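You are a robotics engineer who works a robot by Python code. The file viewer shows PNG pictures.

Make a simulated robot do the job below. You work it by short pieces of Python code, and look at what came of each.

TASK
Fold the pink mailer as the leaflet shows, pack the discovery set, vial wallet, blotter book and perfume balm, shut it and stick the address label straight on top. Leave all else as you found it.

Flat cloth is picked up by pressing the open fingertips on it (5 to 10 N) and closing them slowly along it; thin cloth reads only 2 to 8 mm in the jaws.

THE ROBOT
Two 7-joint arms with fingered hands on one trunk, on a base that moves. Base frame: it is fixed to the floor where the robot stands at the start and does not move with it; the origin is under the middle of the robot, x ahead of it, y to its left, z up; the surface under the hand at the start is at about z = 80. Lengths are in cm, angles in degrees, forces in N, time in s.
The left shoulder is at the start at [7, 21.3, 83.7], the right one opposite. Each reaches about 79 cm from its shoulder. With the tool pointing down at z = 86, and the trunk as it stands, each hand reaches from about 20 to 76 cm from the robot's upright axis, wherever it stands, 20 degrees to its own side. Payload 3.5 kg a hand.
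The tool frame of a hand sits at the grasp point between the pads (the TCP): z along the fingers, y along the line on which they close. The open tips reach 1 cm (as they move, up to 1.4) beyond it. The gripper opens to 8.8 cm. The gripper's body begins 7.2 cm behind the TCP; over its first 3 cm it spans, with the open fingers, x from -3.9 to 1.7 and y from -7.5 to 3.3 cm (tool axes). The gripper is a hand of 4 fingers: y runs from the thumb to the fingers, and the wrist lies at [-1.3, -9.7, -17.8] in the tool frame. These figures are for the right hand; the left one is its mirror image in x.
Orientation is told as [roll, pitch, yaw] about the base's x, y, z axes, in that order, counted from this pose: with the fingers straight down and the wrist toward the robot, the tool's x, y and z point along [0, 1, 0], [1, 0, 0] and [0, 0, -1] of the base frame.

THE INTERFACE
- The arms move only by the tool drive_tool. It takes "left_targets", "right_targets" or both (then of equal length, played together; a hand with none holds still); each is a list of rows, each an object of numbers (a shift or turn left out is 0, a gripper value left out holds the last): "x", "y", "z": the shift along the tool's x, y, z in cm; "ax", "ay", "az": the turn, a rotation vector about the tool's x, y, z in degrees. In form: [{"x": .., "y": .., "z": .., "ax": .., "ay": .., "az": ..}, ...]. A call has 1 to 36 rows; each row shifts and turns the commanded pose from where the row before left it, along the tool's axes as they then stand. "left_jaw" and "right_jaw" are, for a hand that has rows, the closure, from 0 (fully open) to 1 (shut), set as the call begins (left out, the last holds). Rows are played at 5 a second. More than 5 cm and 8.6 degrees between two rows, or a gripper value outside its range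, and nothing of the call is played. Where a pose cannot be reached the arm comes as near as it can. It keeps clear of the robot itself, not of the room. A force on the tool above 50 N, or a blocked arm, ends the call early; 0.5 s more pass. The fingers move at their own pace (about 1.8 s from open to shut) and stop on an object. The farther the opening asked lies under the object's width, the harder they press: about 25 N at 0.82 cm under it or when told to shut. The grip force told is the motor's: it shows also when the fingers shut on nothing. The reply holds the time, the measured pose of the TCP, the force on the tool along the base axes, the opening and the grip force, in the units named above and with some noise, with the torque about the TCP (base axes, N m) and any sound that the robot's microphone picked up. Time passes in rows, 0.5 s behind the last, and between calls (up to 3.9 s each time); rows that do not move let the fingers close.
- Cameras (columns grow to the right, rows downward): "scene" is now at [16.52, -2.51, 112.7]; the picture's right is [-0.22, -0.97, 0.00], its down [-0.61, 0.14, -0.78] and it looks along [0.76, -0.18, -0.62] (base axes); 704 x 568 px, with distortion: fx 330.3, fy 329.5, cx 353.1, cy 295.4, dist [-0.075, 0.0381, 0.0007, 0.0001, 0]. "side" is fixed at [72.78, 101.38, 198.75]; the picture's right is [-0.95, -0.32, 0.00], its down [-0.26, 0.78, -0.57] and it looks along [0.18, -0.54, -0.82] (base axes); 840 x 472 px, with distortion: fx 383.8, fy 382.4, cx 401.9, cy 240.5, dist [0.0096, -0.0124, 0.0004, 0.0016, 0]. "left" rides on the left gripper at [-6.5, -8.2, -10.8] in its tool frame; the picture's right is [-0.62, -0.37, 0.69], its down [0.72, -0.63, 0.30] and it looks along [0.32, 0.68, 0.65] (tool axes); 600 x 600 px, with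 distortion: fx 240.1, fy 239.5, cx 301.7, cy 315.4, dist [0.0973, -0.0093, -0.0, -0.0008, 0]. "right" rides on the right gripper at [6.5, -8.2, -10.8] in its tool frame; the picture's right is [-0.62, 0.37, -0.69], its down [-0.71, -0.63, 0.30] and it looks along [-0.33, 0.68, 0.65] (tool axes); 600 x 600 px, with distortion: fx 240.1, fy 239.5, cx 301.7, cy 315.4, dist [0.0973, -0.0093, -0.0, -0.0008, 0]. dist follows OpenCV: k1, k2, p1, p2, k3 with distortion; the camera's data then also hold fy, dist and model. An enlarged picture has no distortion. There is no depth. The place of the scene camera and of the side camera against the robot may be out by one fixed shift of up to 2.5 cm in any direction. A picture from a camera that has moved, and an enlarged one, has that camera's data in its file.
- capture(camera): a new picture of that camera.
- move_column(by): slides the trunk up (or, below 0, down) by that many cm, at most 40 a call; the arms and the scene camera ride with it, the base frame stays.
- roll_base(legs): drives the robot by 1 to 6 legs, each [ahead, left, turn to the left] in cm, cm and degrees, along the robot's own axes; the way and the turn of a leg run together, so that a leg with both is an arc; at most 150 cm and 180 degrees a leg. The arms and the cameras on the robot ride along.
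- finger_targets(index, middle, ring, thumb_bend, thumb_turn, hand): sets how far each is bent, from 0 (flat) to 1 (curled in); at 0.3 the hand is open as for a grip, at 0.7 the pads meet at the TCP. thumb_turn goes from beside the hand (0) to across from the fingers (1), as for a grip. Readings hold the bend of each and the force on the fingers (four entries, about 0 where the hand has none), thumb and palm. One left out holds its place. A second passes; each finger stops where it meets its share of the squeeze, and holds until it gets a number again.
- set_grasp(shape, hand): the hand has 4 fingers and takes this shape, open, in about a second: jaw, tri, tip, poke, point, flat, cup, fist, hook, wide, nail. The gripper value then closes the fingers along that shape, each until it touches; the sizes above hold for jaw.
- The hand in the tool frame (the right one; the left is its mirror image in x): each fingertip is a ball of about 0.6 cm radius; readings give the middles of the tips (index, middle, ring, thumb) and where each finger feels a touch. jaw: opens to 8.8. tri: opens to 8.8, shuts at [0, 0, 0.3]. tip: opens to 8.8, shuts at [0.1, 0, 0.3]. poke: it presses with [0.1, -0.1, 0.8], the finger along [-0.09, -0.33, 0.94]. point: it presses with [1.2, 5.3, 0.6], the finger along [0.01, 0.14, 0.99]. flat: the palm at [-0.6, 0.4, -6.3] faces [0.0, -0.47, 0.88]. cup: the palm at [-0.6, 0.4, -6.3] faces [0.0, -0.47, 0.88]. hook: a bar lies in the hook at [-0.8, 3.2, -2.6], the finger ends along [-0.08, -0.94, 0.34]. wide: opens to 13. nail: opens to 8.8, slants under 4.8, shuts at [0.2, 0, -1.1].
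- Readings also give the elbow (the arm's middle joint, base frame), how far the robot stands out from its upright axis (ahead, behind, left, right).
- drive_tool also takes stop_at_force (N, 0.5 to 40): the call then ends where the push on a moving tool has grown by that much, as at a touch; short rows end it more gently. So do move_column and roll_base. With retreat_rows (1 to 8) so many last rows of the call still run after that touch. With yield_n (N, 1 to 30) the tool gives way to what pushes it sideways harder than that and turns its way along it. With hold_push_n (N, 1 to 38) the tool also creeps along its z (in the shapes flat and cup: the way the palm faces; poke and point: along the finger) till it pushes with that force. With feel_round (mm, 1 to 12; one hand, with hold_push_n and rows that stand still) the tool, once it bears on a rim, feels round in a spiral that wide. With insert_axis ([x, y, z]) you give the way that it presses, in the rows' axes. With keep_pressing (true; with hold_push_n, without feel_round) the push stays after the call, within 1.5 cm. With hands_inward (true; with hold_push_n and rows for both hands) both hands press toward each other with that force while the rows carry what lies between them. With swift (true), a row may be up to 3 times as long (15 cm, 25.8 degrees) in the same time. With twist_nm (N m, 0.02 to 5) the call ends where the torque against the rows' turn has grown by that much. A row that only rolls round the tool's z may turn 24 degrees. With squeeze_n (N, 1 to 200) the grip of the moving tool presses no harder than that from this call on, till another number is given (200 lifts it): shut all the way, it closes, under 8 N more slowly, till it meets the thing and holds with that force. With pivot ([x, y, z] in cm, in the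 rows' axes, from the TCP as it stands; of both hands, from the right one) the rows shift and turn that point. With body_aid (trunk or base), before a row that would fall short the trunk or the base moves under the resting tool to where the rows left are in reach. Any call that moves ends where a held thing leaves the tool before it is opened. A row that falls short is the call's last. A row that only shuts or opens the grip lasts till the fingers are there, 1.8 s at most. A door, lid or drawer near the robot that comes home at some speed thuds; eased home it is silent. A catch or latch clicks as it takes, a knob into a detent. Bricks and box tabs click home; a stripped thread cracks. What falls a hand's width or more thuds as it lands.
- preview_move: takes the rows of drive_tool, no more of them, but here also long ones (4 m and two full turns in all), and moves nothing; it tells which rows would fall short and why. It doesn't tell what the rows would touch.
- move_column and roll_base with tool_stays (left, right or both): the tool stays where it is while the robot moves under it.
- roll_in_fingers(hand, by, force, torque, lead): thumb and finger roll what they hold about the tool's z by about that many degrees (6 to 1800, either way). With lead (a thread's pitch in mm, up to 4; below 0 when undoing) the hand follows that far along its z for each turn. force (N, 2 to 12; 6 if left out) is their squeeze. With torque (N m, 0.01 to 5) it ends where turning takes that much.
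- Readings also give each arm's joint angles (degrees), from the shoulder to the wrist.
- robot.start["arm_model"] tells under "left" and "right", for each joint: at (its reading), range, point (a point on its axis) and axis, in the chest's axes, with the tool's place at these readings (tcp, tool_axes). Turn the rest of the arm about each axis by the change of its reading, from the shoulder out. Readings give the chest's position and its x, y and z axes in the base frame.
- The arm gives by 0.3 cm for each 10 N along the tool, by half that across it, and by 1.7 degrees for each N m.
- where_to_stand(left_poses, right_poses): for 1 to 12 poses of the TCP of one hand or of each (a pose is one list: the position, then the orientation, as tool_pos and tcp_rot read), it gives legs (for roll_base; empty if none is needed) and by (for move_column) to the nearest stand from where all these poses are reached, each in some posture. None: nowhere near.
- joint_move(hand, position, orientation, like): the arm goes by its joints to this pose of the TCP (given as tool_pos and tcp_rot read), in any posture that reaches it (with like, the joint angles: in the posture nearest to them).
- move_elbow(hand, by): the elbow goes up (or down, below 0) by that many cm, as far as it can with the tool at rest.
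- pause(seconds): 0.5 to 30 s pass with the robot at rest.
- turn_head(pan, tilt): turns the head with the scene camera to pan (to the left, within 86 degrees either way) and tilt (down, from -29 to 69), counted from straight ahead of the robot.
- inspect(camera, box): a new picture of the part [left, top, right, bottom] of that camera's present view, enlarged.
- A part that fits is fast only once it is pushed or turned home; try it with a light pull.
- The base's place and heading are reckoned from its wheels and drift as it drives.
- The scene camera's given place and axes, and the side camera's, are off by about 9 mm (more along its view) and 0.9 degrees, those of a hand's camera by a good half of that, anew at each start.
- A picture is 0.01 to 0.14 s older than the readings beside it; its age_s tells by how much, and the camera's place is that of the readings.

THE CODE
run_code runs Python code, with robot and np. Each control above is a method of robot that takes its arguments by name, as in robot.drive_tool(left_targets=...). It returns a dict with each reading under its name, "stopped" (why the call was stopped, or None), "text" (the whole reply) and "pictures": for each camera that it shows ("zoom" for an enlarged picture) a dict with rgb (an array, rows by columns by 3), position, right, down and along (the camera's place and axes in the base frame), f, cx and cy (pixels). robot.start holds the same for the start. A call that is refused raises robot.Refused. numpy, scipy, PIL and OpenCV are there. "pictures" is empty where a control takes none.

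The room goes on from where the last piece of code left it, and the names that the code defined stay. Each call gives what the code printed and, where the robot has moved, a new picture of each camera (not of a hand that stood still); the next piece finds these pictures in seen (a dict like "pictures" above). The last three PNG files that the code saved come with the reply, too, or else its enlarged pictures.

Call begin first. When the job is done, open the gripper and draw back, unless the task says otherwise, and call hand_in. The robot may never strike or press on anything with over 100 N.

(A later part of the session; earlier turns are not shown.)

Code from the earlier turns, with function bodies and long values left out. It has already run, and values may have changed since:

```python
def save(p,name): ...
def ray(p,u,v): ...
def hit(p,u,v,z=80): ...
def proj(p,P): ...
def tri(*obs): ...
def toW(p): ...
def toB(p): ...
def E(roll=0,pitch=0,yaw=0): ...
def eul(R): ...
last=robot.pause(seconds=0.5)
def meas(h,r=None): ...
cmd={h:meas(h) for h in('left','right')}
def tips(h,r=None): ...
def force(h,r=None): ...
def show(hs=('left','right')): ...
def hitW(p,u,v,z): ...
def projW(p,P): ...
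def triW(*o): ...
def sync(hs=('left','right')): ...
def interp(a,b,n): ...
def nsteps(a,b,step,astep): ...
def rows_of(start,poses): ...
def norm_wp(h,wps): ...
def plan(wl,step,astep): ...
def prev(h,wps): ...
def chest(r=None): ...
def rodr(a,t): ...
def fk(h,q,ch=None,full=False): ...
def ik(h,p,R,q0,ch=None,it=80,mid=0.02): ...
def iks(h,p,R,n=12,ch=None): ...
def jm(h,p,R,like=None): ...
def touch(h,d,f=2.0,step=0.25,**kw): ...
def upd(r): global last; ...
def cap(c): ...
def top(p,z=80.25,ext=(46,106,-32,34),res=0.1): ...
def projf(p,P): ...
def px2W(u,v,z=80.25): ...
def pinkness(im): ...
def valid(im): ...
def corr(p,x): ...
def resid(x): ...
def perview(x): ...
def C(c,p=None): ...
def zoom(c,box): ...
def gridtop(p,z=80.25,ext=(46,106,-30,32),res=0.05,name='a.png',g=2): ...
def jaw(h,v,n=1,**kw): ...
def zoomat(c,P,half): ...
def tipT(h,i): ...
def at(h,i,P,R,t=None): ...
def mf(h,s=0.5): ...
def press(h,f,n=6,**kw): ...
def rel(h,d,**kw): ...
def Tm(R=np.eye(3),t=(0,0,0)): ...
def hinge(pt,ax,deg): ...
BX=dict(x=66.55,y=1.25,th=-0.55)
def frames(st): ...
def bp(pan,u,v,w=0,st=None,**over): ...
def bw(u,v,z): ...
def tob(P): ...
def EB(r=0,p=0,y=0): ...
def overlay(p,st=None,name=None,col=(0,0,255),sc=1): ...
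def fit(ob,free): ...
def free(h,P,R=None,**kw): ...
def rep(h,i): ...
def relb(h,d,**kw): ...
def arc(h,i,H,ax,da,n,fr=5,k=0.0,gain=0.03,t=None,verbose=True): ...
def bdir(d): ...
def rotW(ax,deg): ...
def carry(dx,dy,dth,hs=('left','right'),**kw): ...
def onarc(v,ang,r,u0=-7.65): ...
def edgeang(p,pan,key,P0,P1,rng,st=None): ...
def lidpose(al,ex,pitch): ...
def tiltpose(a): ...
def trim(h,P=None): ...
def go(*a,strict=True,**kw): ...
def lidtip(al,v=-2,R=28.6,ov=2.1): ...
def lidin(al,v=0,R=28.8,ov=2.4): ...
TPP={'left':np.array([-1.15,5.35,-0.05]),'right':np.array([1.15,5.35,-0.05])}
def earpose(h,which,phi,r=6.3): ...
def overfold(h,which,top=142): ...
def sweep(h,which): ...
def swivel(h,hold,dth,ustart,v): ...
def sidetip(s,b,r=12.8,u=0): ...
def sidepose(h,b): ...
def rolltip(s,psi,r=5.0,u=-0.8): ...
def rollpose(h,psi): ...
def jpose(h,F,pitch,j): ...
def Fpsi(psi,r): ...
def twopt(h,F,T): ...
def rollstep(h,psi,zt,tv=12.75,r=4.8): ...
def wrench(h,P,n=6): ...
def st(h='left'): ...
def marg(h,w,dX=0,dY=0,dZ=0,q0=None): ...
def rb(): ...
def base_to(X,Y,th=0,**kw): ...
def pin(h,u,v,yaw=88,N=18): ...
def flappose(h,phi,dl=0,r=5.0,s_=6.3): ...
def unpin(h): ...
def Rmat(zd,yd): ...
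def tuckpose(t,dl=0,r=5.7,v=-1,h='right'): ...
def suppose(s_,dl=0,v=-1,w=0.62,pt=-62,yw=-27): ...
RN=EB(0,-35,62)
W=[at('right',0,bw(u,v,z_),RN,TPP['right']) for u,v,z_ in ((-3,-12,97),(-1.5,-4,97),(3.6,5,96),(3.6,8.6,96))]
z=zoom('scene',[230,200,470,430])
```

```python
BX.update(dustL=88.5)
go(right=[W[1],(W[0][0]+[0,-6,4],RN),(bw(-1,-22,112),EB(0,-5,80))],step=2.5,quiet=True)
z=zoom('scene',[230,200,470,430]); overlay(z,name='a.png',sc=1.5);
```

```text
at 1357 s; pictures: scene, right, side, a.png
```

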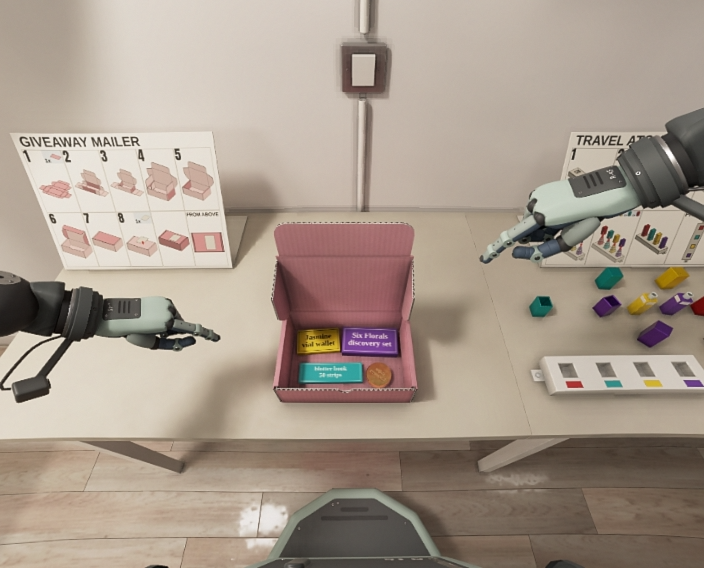

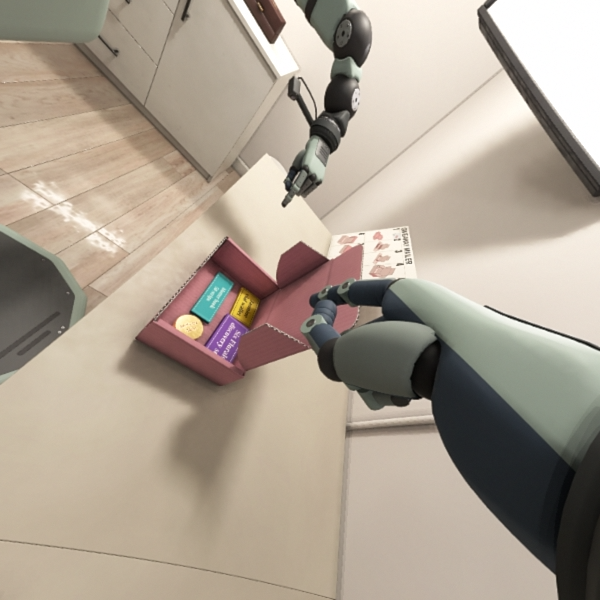

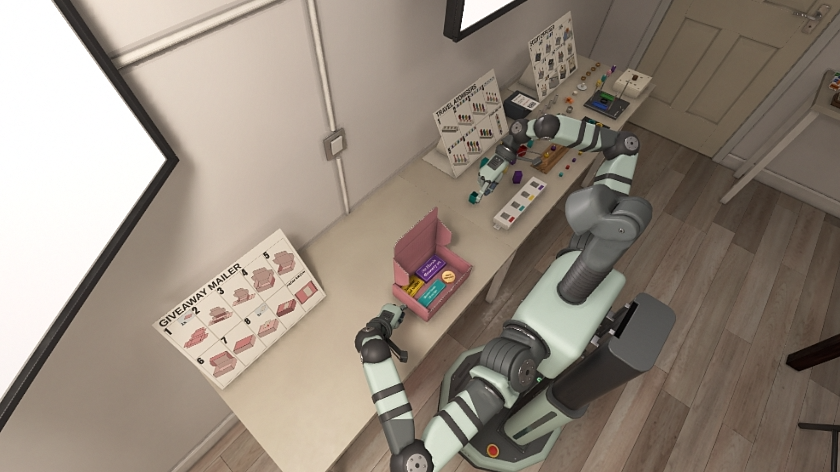

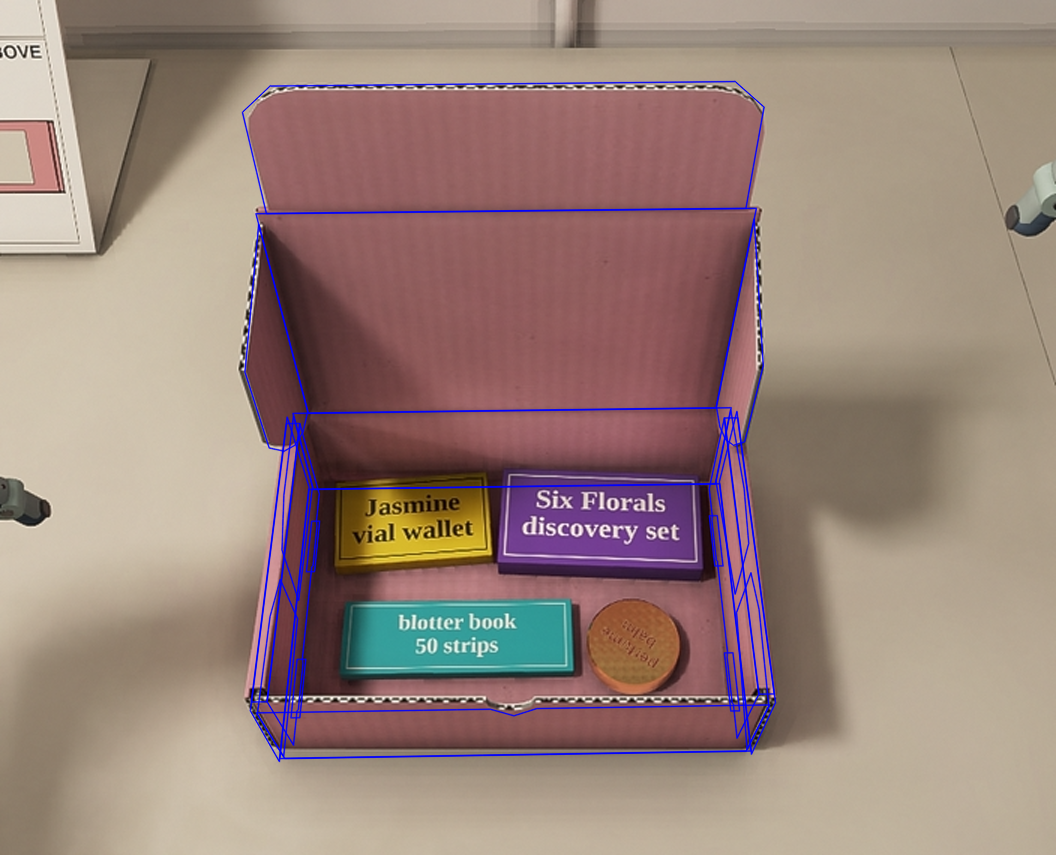

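```python
fit([(z,'base',-7.75,11.75,(278/1.5,750/1.5)),(z,'base',-7.75,-11.75,(753/1.5,748/1.5)),(z,'front',-14.95,11.55,(255/1.5,701/1.5)),(z,'front',-14.95,-11.55,(768/1.5,699/1.5)),(z,'lid',29.85,10.75,(257/1.5,210/1.5)),(z,'lid',29.85,-10.75,(760/1.5,210/1.5)),(z,'dustL',27,17.1,(243/1.5,369/1.5)),(z,'dustR',27,-17.1,(759/1.5,370/1.5))],['x','y','th','front','lid','dustL','dustR'])
upd(robot.move_column(by=7)); sync()
Wl=[at('left',0,bw(u,v,z_),EB(0,p_,y_),TPP['left']) for u,v,z_,p_,y_ in ((-4,14,101,-35,-70),(-2.5,3,101,-50,-60),(0,-2,101,-60,-42),(4,-2,101.2,-62,-29))]+[suppose(13.6,w=1.6)]
for w in Wl: print(marg('left',w))
go(left=Wl,step=1.8,astep=5); rep('left',0); print(last['left_joint angles'],toW(last['left_elbow']))
w=tuckpose(-22); print(marg('right',w))
go(right=[(w[0]+[-2,-8,7],w[1]),(w[0]+[0,0,4],w[1])],step=2.5)
r=go(right=[w],step=0.8,stop_at_force=2.5); rep('right',0)
z=zoom('scene',[230,230,470,460]); overlay(z,name='a.png',sc=1.5);
```

```text
{'x': 61.12, 'y': 1.45, 'th': -0.33, 'front': 88.71, 'lid': 2.6, 'dustL': 86.82, 'dustR': 92.92} res [ 0.12  0.02 -0.24  0.02  0.07  0.01 -0.03  0.    0.09  0.05 -0.01  0.   -0.    0.04  0.   -0.07]
e 0.00 m 22 d 33.7 q [ 100.   89.   54.  122.    9.  -32. -119.] elb [ 29.  51. 119.]
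e 0.00 m 17 d 31.0 q [  86.   64.   39.  127.  -40.   -7. -122.] elb [ 40.  47. 117.]
e 0.00 m 19 d 31.4 q [  47.   49.   69.  125.  -57.    7. -145.] elb [ 41.  42. 105.]
e 0.00 m 16 d 33.1 q [  36.   39.   81.  120.  -64.   14. -156.] elb [ 40.  38. 101.]
e 0.00 m 19 d 34.5 q [  40.   39.   80.  117.  -65.   16. -151.] elb [ 41.  38. 101.]
F [-0.  -0.2 -0.4] tip [  6.43  -1.16 100.88] ff [0.0, 0.0, 0.1, 0.0, 0.1, 0.0] | other F [ 0.6 -0.3 -0.9]
[47.1, 37.7, 70.1, 116.5, -71.7, 18.0, -150.4] [ 43.04  37.   102.99]
e 0.00 m 38 d 51.4 q [122.  15.  41.  70.   8. -59. -80.] elb [ 52. -28. 134.]
F [0.1 0.2 0. ] tip [ 11.3   -1.14 107.48] ff [0.0, 0.0, 0.0, 0.0, 0.0, 0.0] | other F [ 0.  -0.5  0.6]
at 1368 s; pictures: scene, right, left, side, a.png
```

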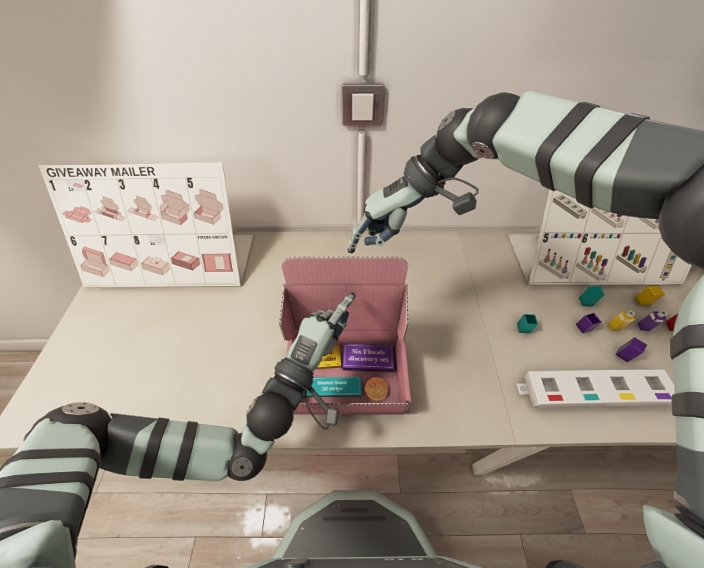

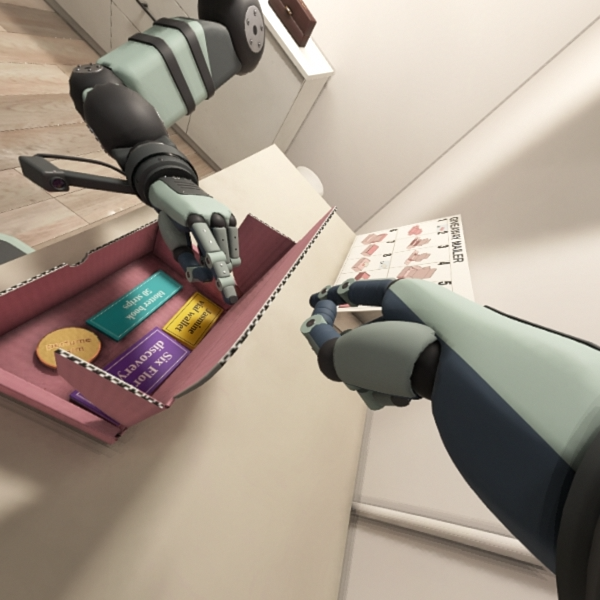

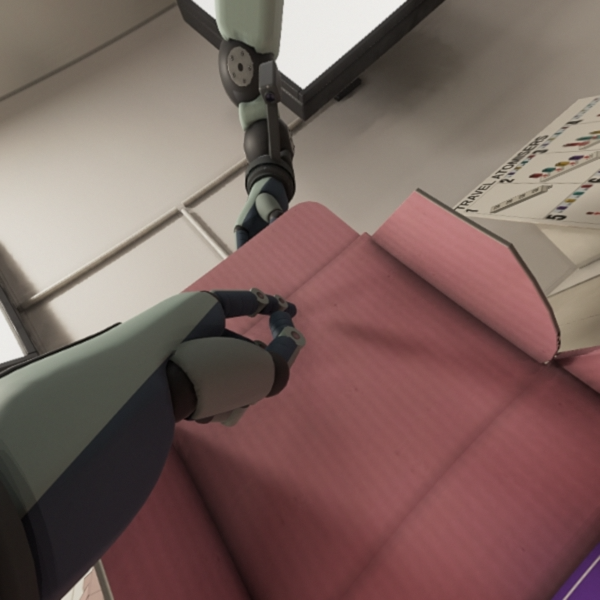

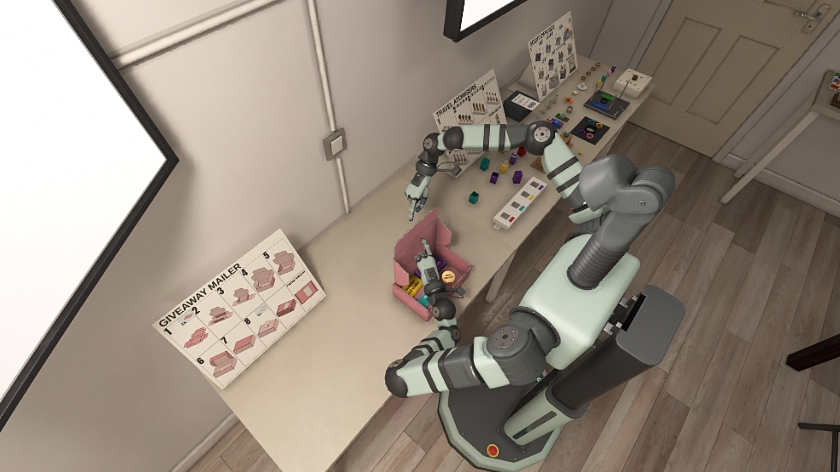

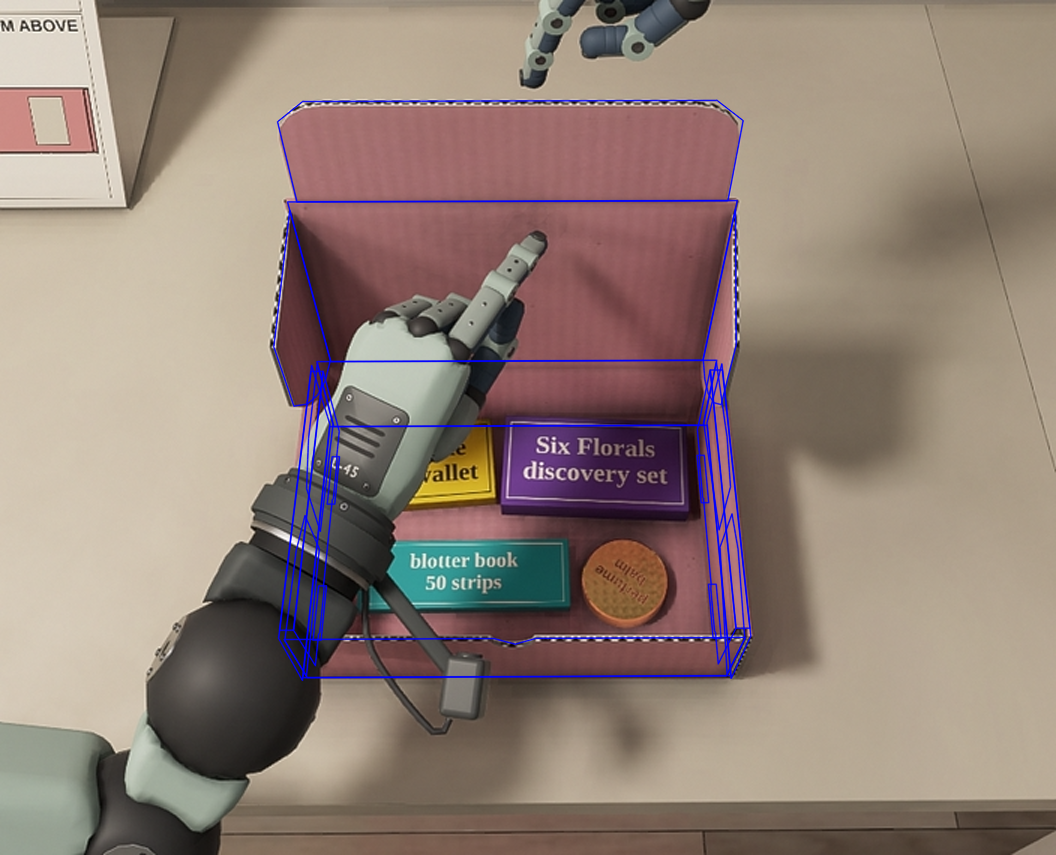

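```python
BX['tuck']=-1
go(left=[suppose(13.9,dl=1.5)],step=0.5,quiet=True)
for seg in ((-10,0,8),(18,28),(38,48,56)):
    r=go(right=[tuckpose(t,1.5,r=5.8) for t in seg],step=0.5,astep=3,hold=1,stop_at_force=6,quiet=True); rep('right',0); rep('left',0)
    if r['stopped']: break
z=zoom('scene',[230,230,470,460]); overlay(z,{**BX,'tuck':56,'lid':BX['lid']+1.5},name='a.png',sc=1.5)
pl=C('left',cap('left')); overlay(pl,{**BX,'tuck':56,'lid':BX['lid']+1.5},name='b.png',sc=1.5);
```

```text
F [ 1.1 -0.7  0. ] tip [  8.07  -0.92 108.38] ff [1.4, 0.0, 0.0, 0.0, 0.1, 0.1] | other F [-1.9 -0.8 -0.1]
F [-1.9 -0.8 -0.1] tip [  7.1   -1.24 101.17] ff [2.0, 0.0, 0.0, 0.0, 0.0, 0.0] | other F [ 1.1 -0.7  0. ]
F [ 2.7 -0.3 -0.6] tip [  6.25  -1.04 107.98] ff [3.0, 0.0, 0.0, 0.1, 0.0, 0.0] | other F [-3.1  0.1 -0.5]
F [-3.1  0.1 -0.5] tip [  7.04  -1.25 101.11] ff [3.6, 0.1, 0.1, 0.0, 0.0, 0.1] | other F [ 2.7 -0.3 -0.6]
F [ 3.9 -0.5  3.2] tip [  3.82  -1.14 106.78] ff [4.6, 0.0, 0.0, 0.0, 0.1, 0.0] | other F [-4.7  0.1 -2.5]
F [-4.7  0.1 -2.5] tip [  7.02  -1.24 100.94] ff [5.6, 0.1, 0.0, 0.1, 0.0, 0.0] | other F [ 3.9 -0.5  3.2]
at 1376 s; pictures: scene, right, left, side, a.png, b.png
```

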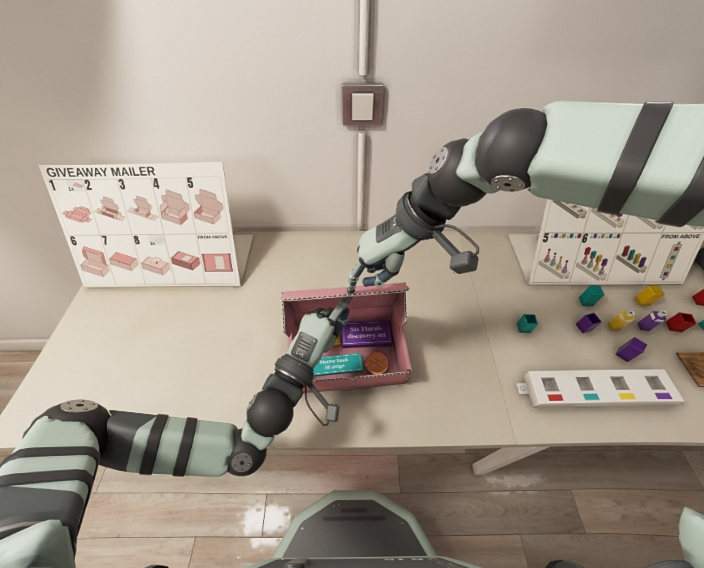

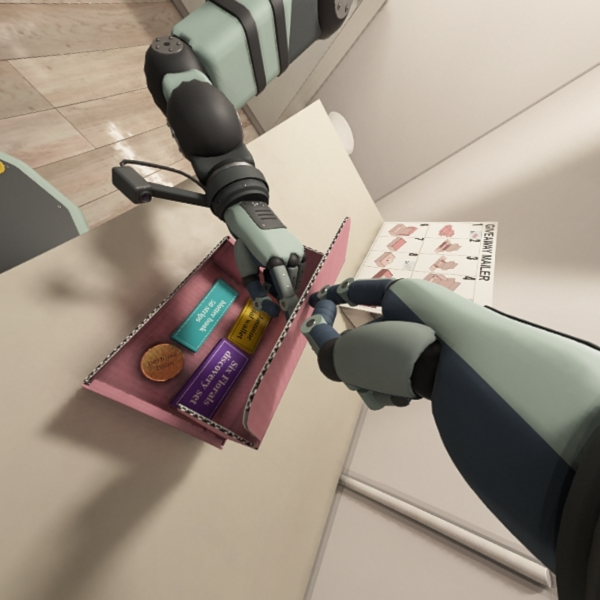

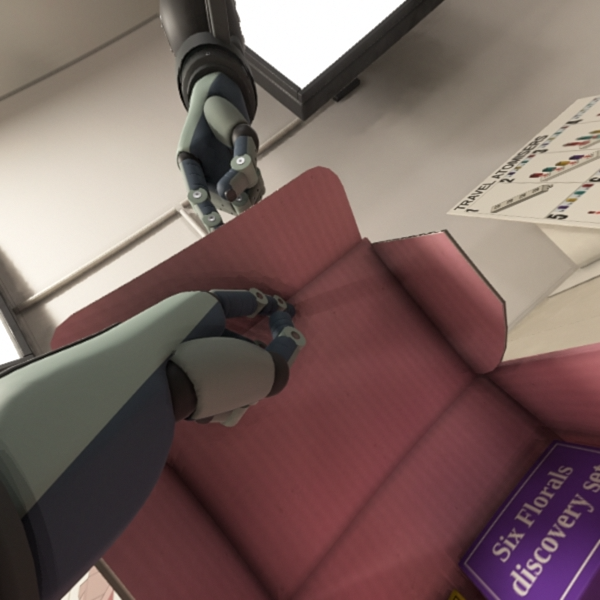

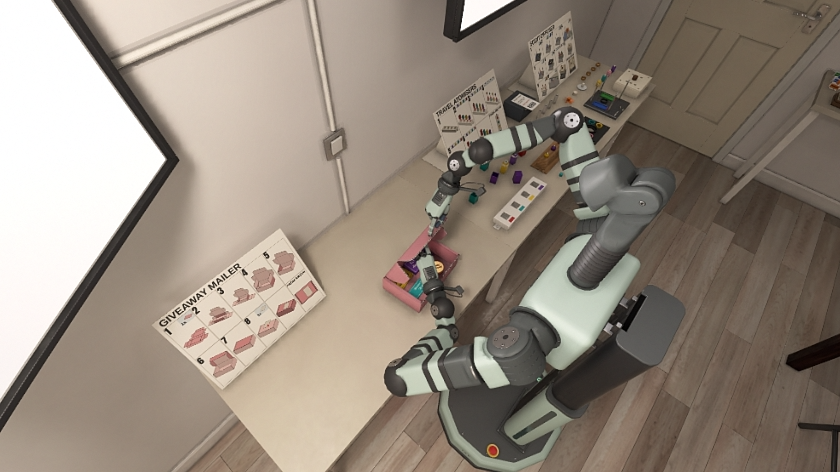

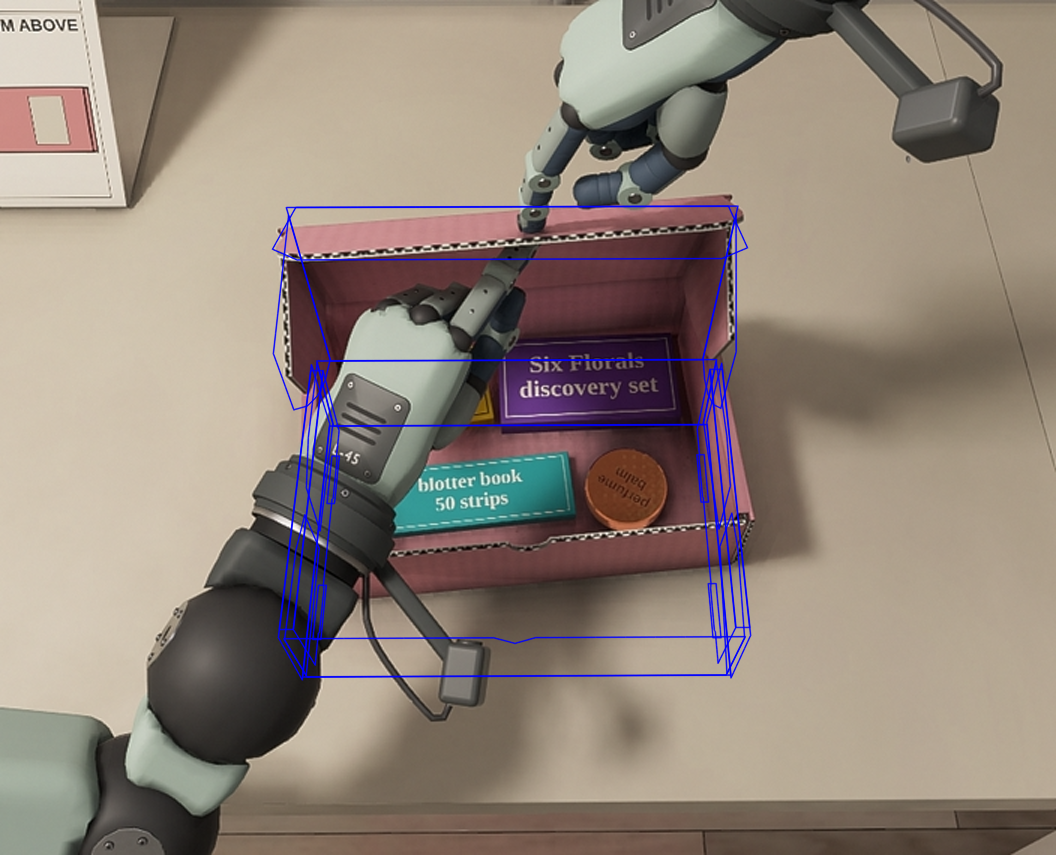

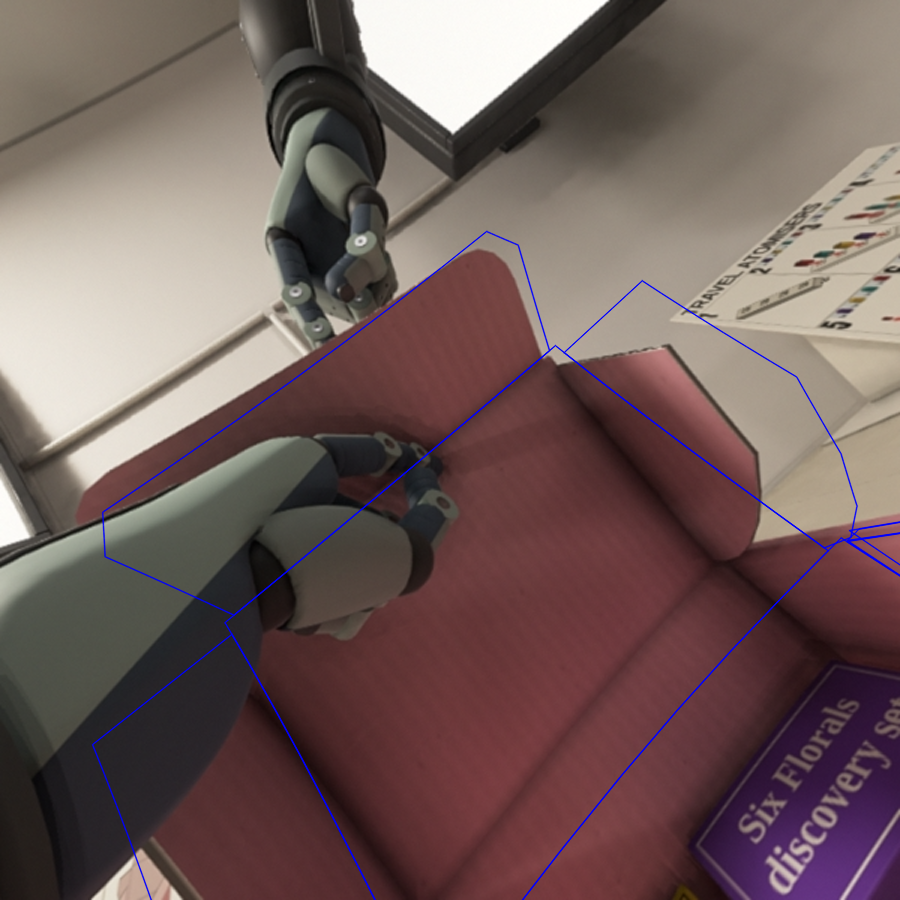

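```python
pr=C('right',cap('right')); ps=C('side',cap('side'))
B1=dict(BX); BX.update(x=66.5,th=3,lid=24,tuck=33)
fit([(z,'base',-7.75,-11.75,(738/1.5,561/1.5)),(z,'front',-14.95,-11.55,(746/1.5,520/1.5)),(z,'front',-13.95,0,(527/1.5,548/1.5)),(z,'lid',29.85,10.75,(279/1.5,231/1.5)),(z,'lid',29.85,-10.75,(741/1.5,212/1.5)),
 (pl,'lid',29.85,-10.75,(553/1.5,357/1.5)),(pl,'dustR',27,-17.1,(670/1.5,346/1.5)),(pl,'dustR',21.3,-17.1,(758/1.5,453/1.5)),(pr,'front',-14.95,-11.55,(85,381)),(pr,'dustR',27,-17.1,(180,405)),(pr,'lid',29.85,-10.75,(256,447)),(pr,'tuck',36.3,9.9,(349,218))],['x','y','th','lid','tuck','dustR','back'])
overlay(z,name='a.png',sc=1.5); overlay(pr,name='b.png',sc=1.5); overlay(pl,name='c.png',sc=1.5); rep('left',0); rep('right',0); print(tob(bp('lid',29.85,0)),tob(bp('tuck',36.55,0)))
```

```text
{'x': 66.13, 'y': 1.24, 'th': 4.77, 'lid': 8.91, 'tuck': 31.04, 'dustR': 95.54, 'back': 96.52} res [-0.29  0.47  0.12  0.05  0.24 -0.05  0.25  0.04 -0.47 -0.66  0.3   0.31 -0.14  0.01  0.76  0.23  0.15  0.13  0.11 -0.3  -0.    0.2   0.01 -0.07]
F [-4.7  0.1 -2.5] tip [  1.91  -1.24 100.94] ff [5.6, 0.1, 0.0, 0.1, 0.0, 0.0] | other F [ 3.9 -0.5  3.2]
F [ 3.9 -0.5  3.2] tip [ -1.28  -0.85 106.78] ff [4.6, 0.0, 0.0, 0.0, 0.1, 0.0] | other F [-4.7  0.1 -2.5]
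[  2.86  -0.   101.82] [ -1.99   0.   106.43]
at 1376 s; pictures: a.png, b.png, c.png
```

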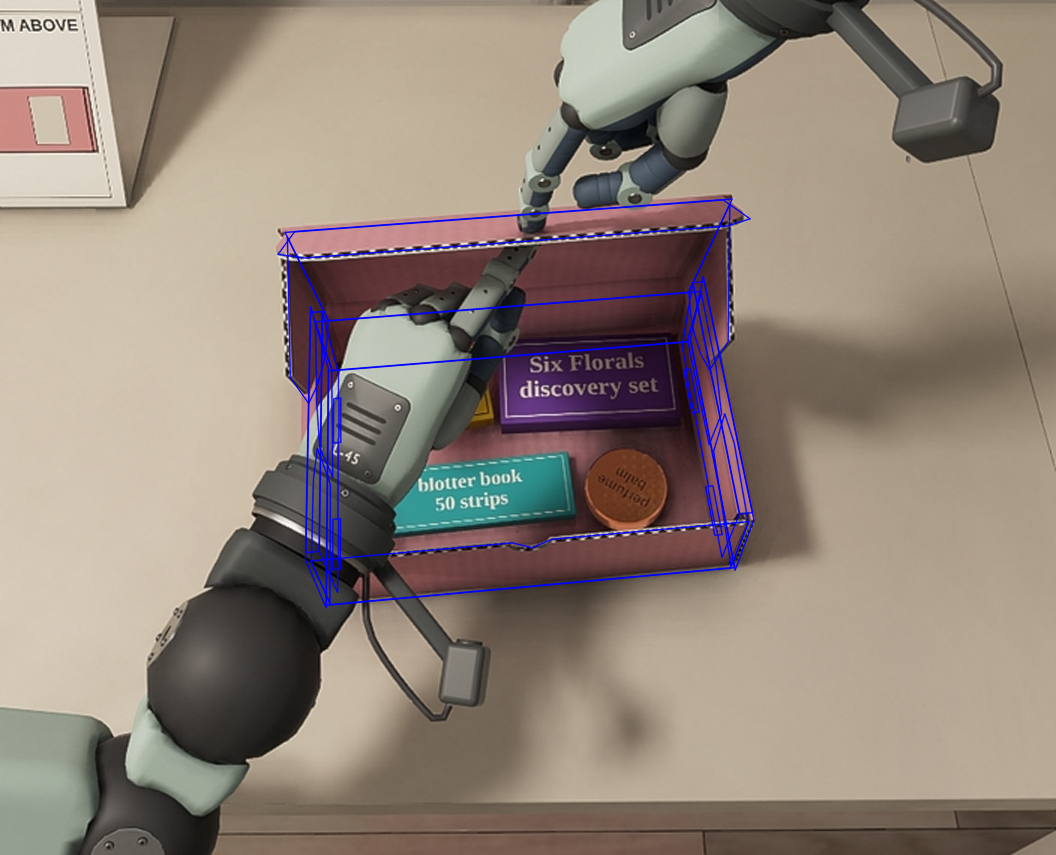

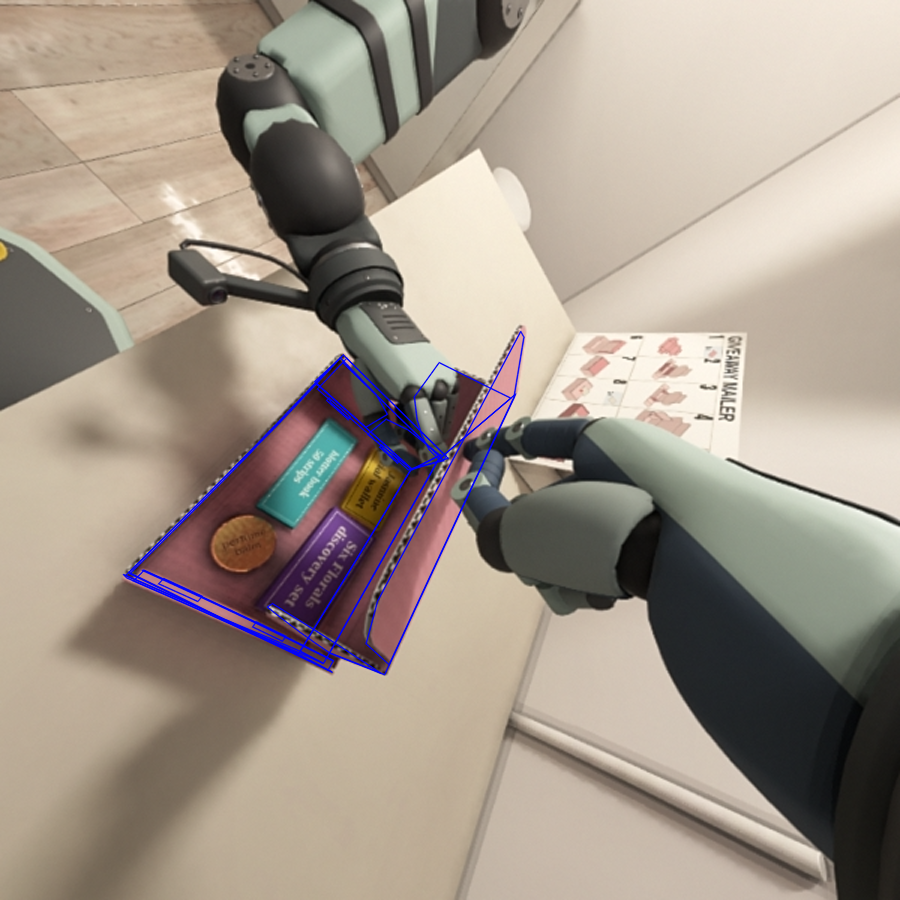

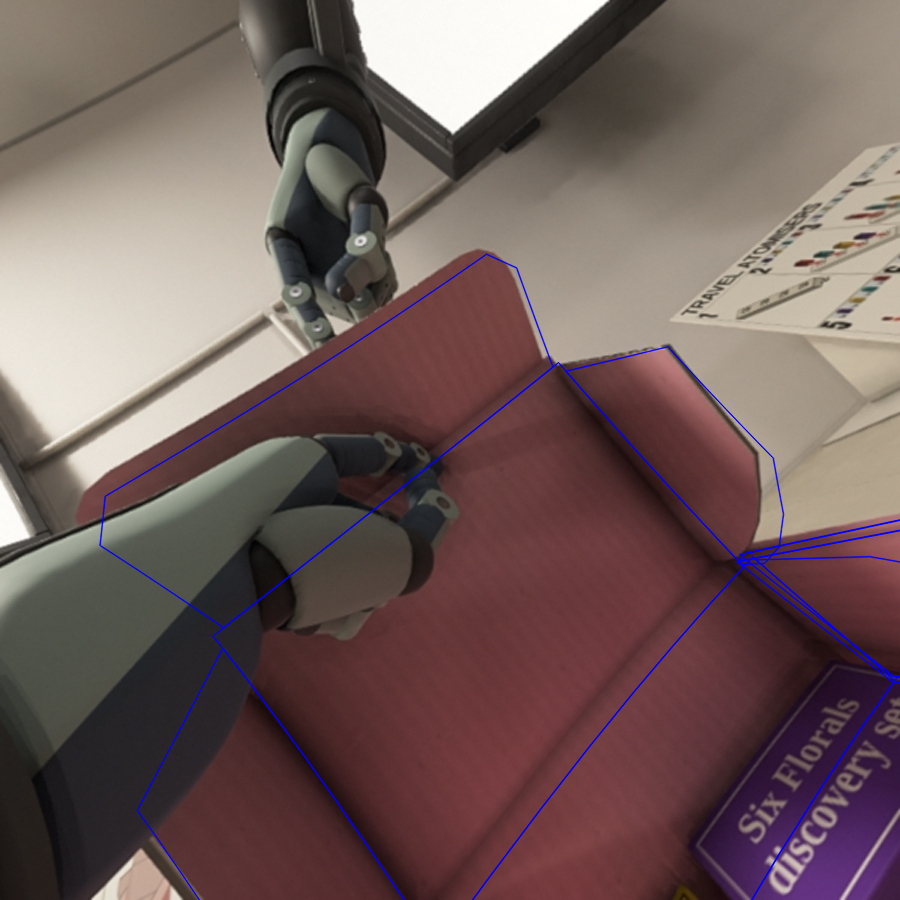

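```python
Bn=dict(BX); BX.update(B1)
go(right=[tuckpose(t,1.5,r=5.8) for t in (48,40,32,24,16,8)],step=0.4,astep=3,hold=1,quiet=True); rep('right',0); rep('left',0)
go(right=[cmd['right'][0]+[1,0,4]],step=1,quiet=True)
go(left=[cmd['left'][0]+[-3,0.5,-0.7]],step=0.5,quiet=True); rep('left',0)
BX.update(Bn); BX.update(back=87,lid=10,tuck=18)
go(right=[(bw(-6,-20,110),EB(0,0,85))],step=2.5,quiet=True)
upd(robot.set_grasp(shape='tri',hand='right')); jaw('right',0.55,n=4)
z=zoom('scene',[230,220,470,450]); overlay(z,name='a.png',sc=1.5)
pl=C('left',cap('left')); overlay(pl,name='b.png',sc=1.5); pr=C('right',cap('right')); overlay(pr,name='c.png',sc=1.5);
```

```text
F [-0.4 -0.4  0.4] tip [  7.98  -1.05 108.41] ff [0.3, 0.0, 0.0, 0.0, 0.0, 0.1] | other F [ 0.6 -1.3  0.4]
F [ 0.6 -1.3  0.4] tip [  7.24  -1.25 101.25] ff [0.0, 0.1, 0.1, 0.0, 0.1, 0.1] | other F [-0.4 -0.4  0.4]
F [-0.2 -0.6  0. ] tip [  4.31  -0.62 100.7 ] ff [0.0, 0.1, 0.0, 0.0, 0.0, 0.0] | other F [ 0.   0.4 -1. ]
at 1387 s; pictures: scene, right, left, side, a.png, b.png, c.png
```

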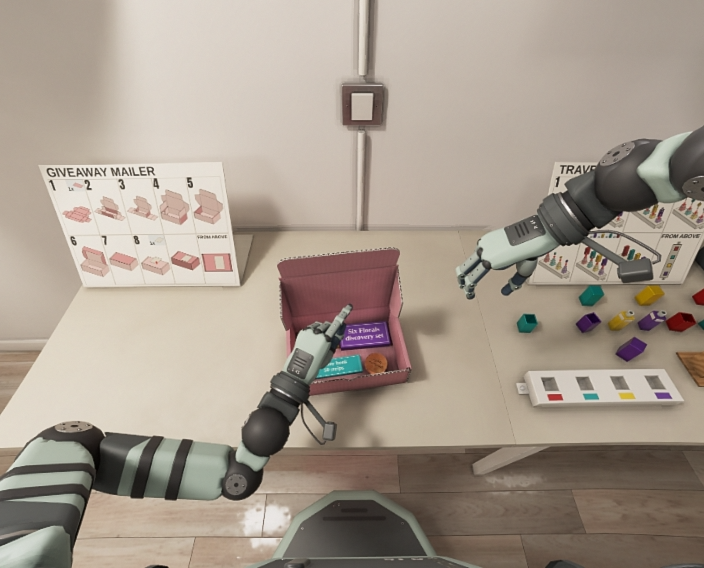

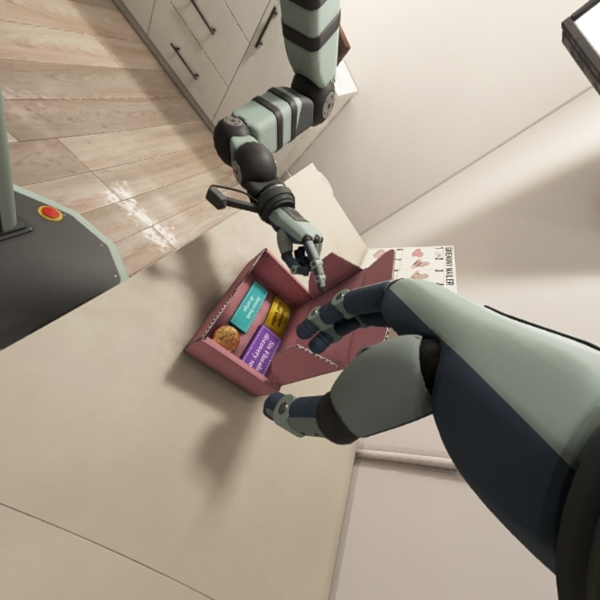

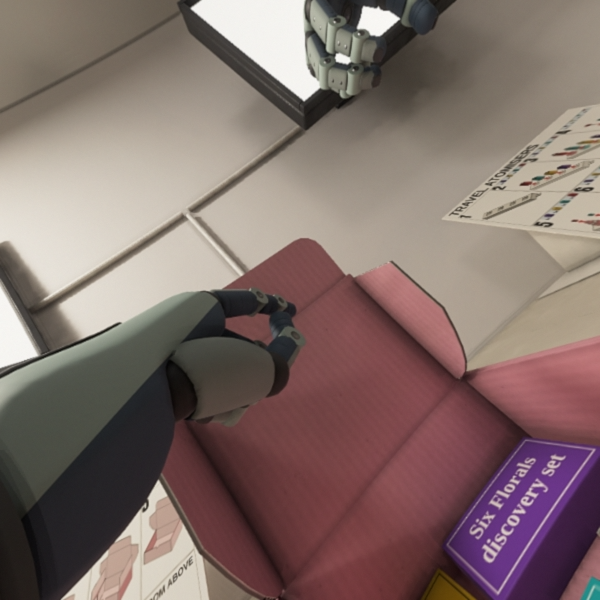

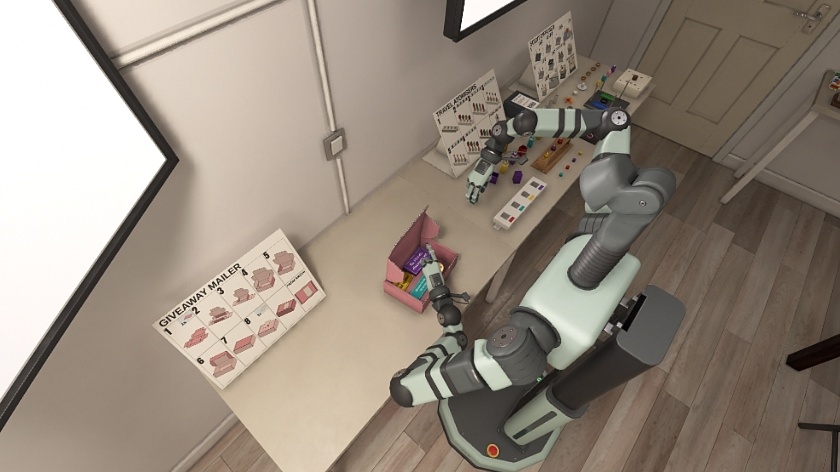

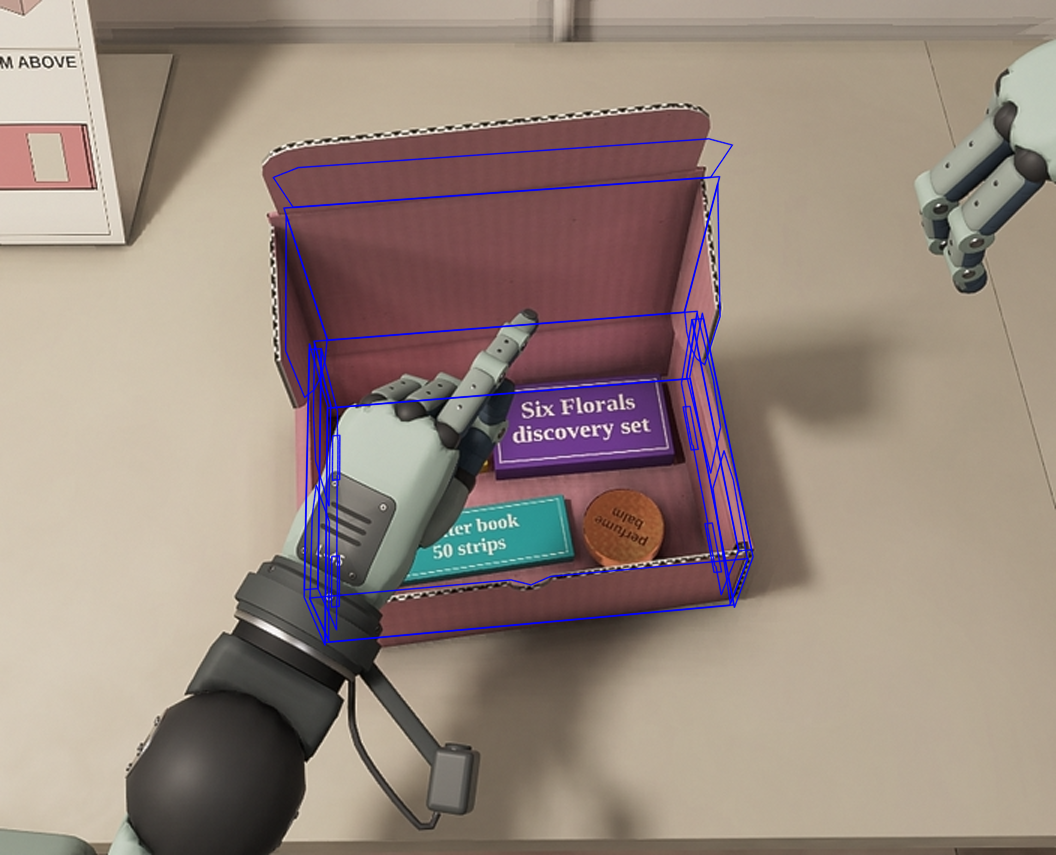

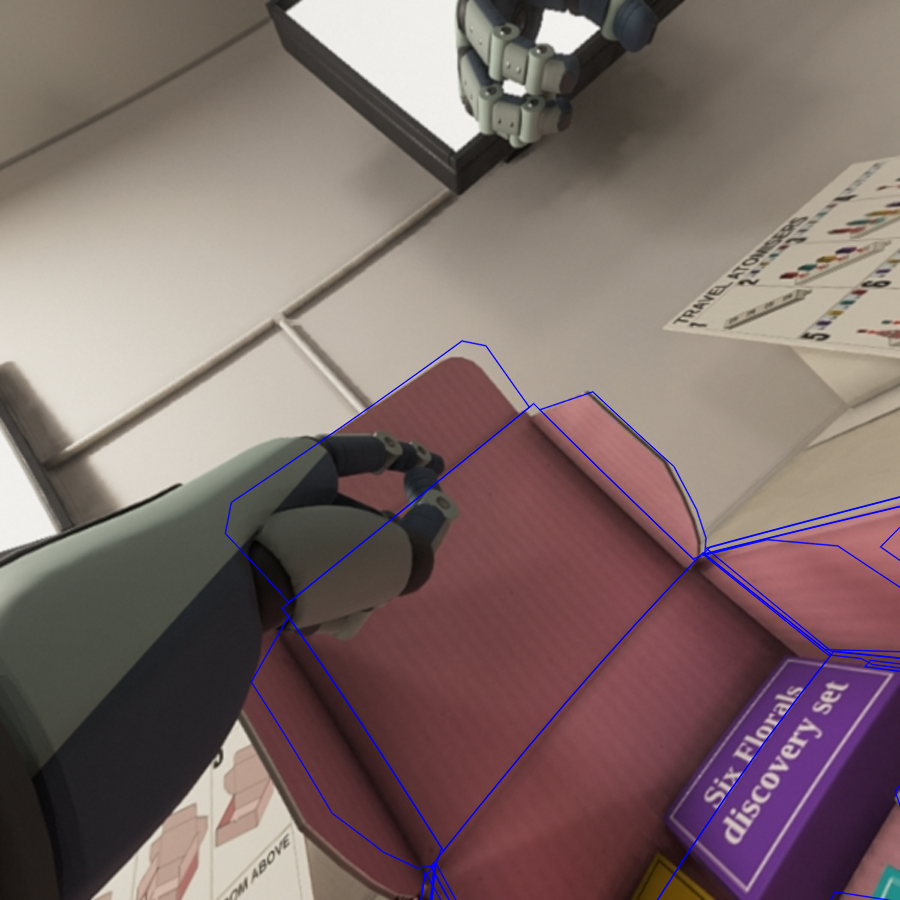

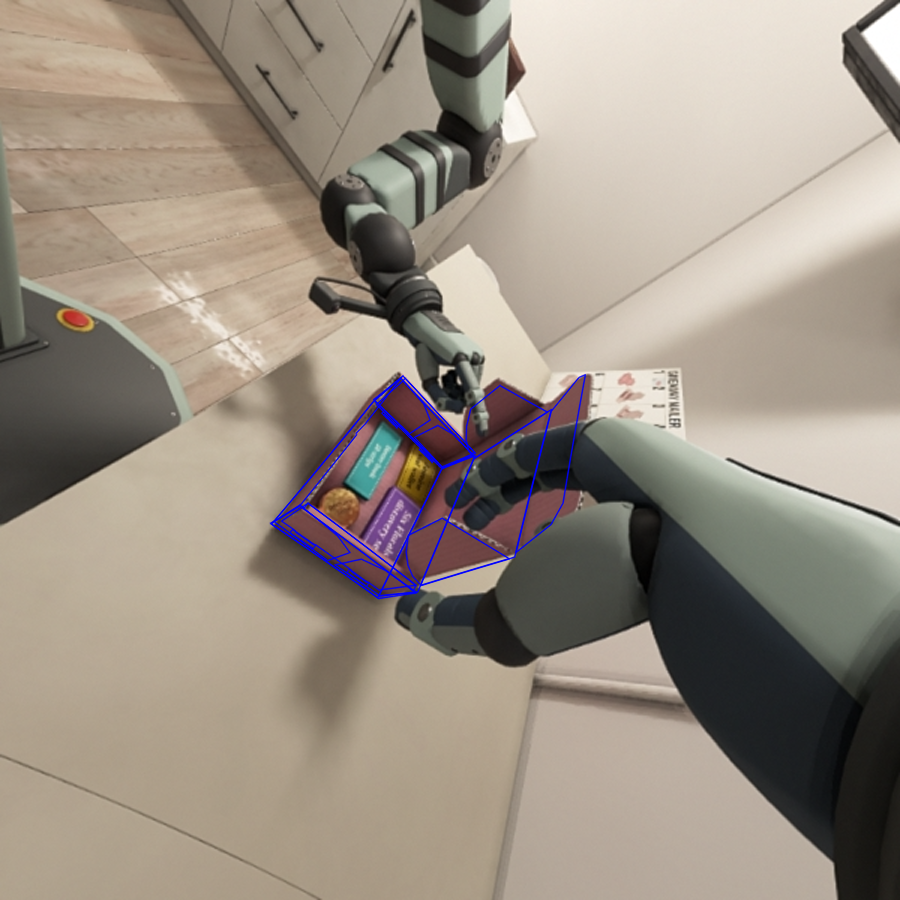

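```python
BX.update(back=87.5)
fit([(z,'base',-7.75,-11.75,(737/1.5,597/1.5)),(z,'front',-14.95,-11.55,(745/1.5,552/1.5)),(z,'front',-13.95,0,(528/1.5,586/1.5)),(z,'lid',29.85,10.75,(268/1.5,215/1.5)),(z,'lid',29.85,-10.75,(704/1.5,168/1.5)),(z,'dustL',27,17.1,(279/1.5,361/1.5)),(z,'dustR',27,-17.1,(718/1.5,313/1.5)),(z,'tuck',36.55,0,(484/1.5,124/1.5)),(z,'back',15,-10.75,(673/1.5,316/1.5)),
 (pl,'lid',29.85,-10.75,(527/1.5,412/1.5)),(pl,'dustR',27,-17.1,(588/1.5,392/1.5)),(pl,'dustL',21.3,17.1,(303/1.5,830/1.5)),(pl,'tuck',36.3,-9.9,(458/1.5,357/1.5)),(pr,'base',-7.75,-11.75,(275/1.5,525/1.5)),(pr,'dustL',27,17.1,(498/1.5,380/1.5))],['x','y','th','lid','tuck','dustR','dustL','back'])
overlay(z,name='a.png',sc=1.5); overlay(pl,name='b.png',sc=1.5);
```

```text
{'x': 65.99, 'y': 1.63, 'th': 7.52, 'lid': 3.57, 'tuck': 6.05, 'dustR': 92.05, 'dustL': 86.98, 'back': 91.25} res [-0.4   0.08 -0.   -0.11  0.11  0.    0.01  0.12 -0.03  0.09 -0.17  0.01  0.02 -0.23  0.16 -0.19 -0.09 -0.09 -0.19 -0.08 -0.11 -0.07  0.25 -0.03
  0.24 -0.18 -0.08 -0.03  0.02 -0.34]
at 1387 s; pictures: a.png, b.png
```

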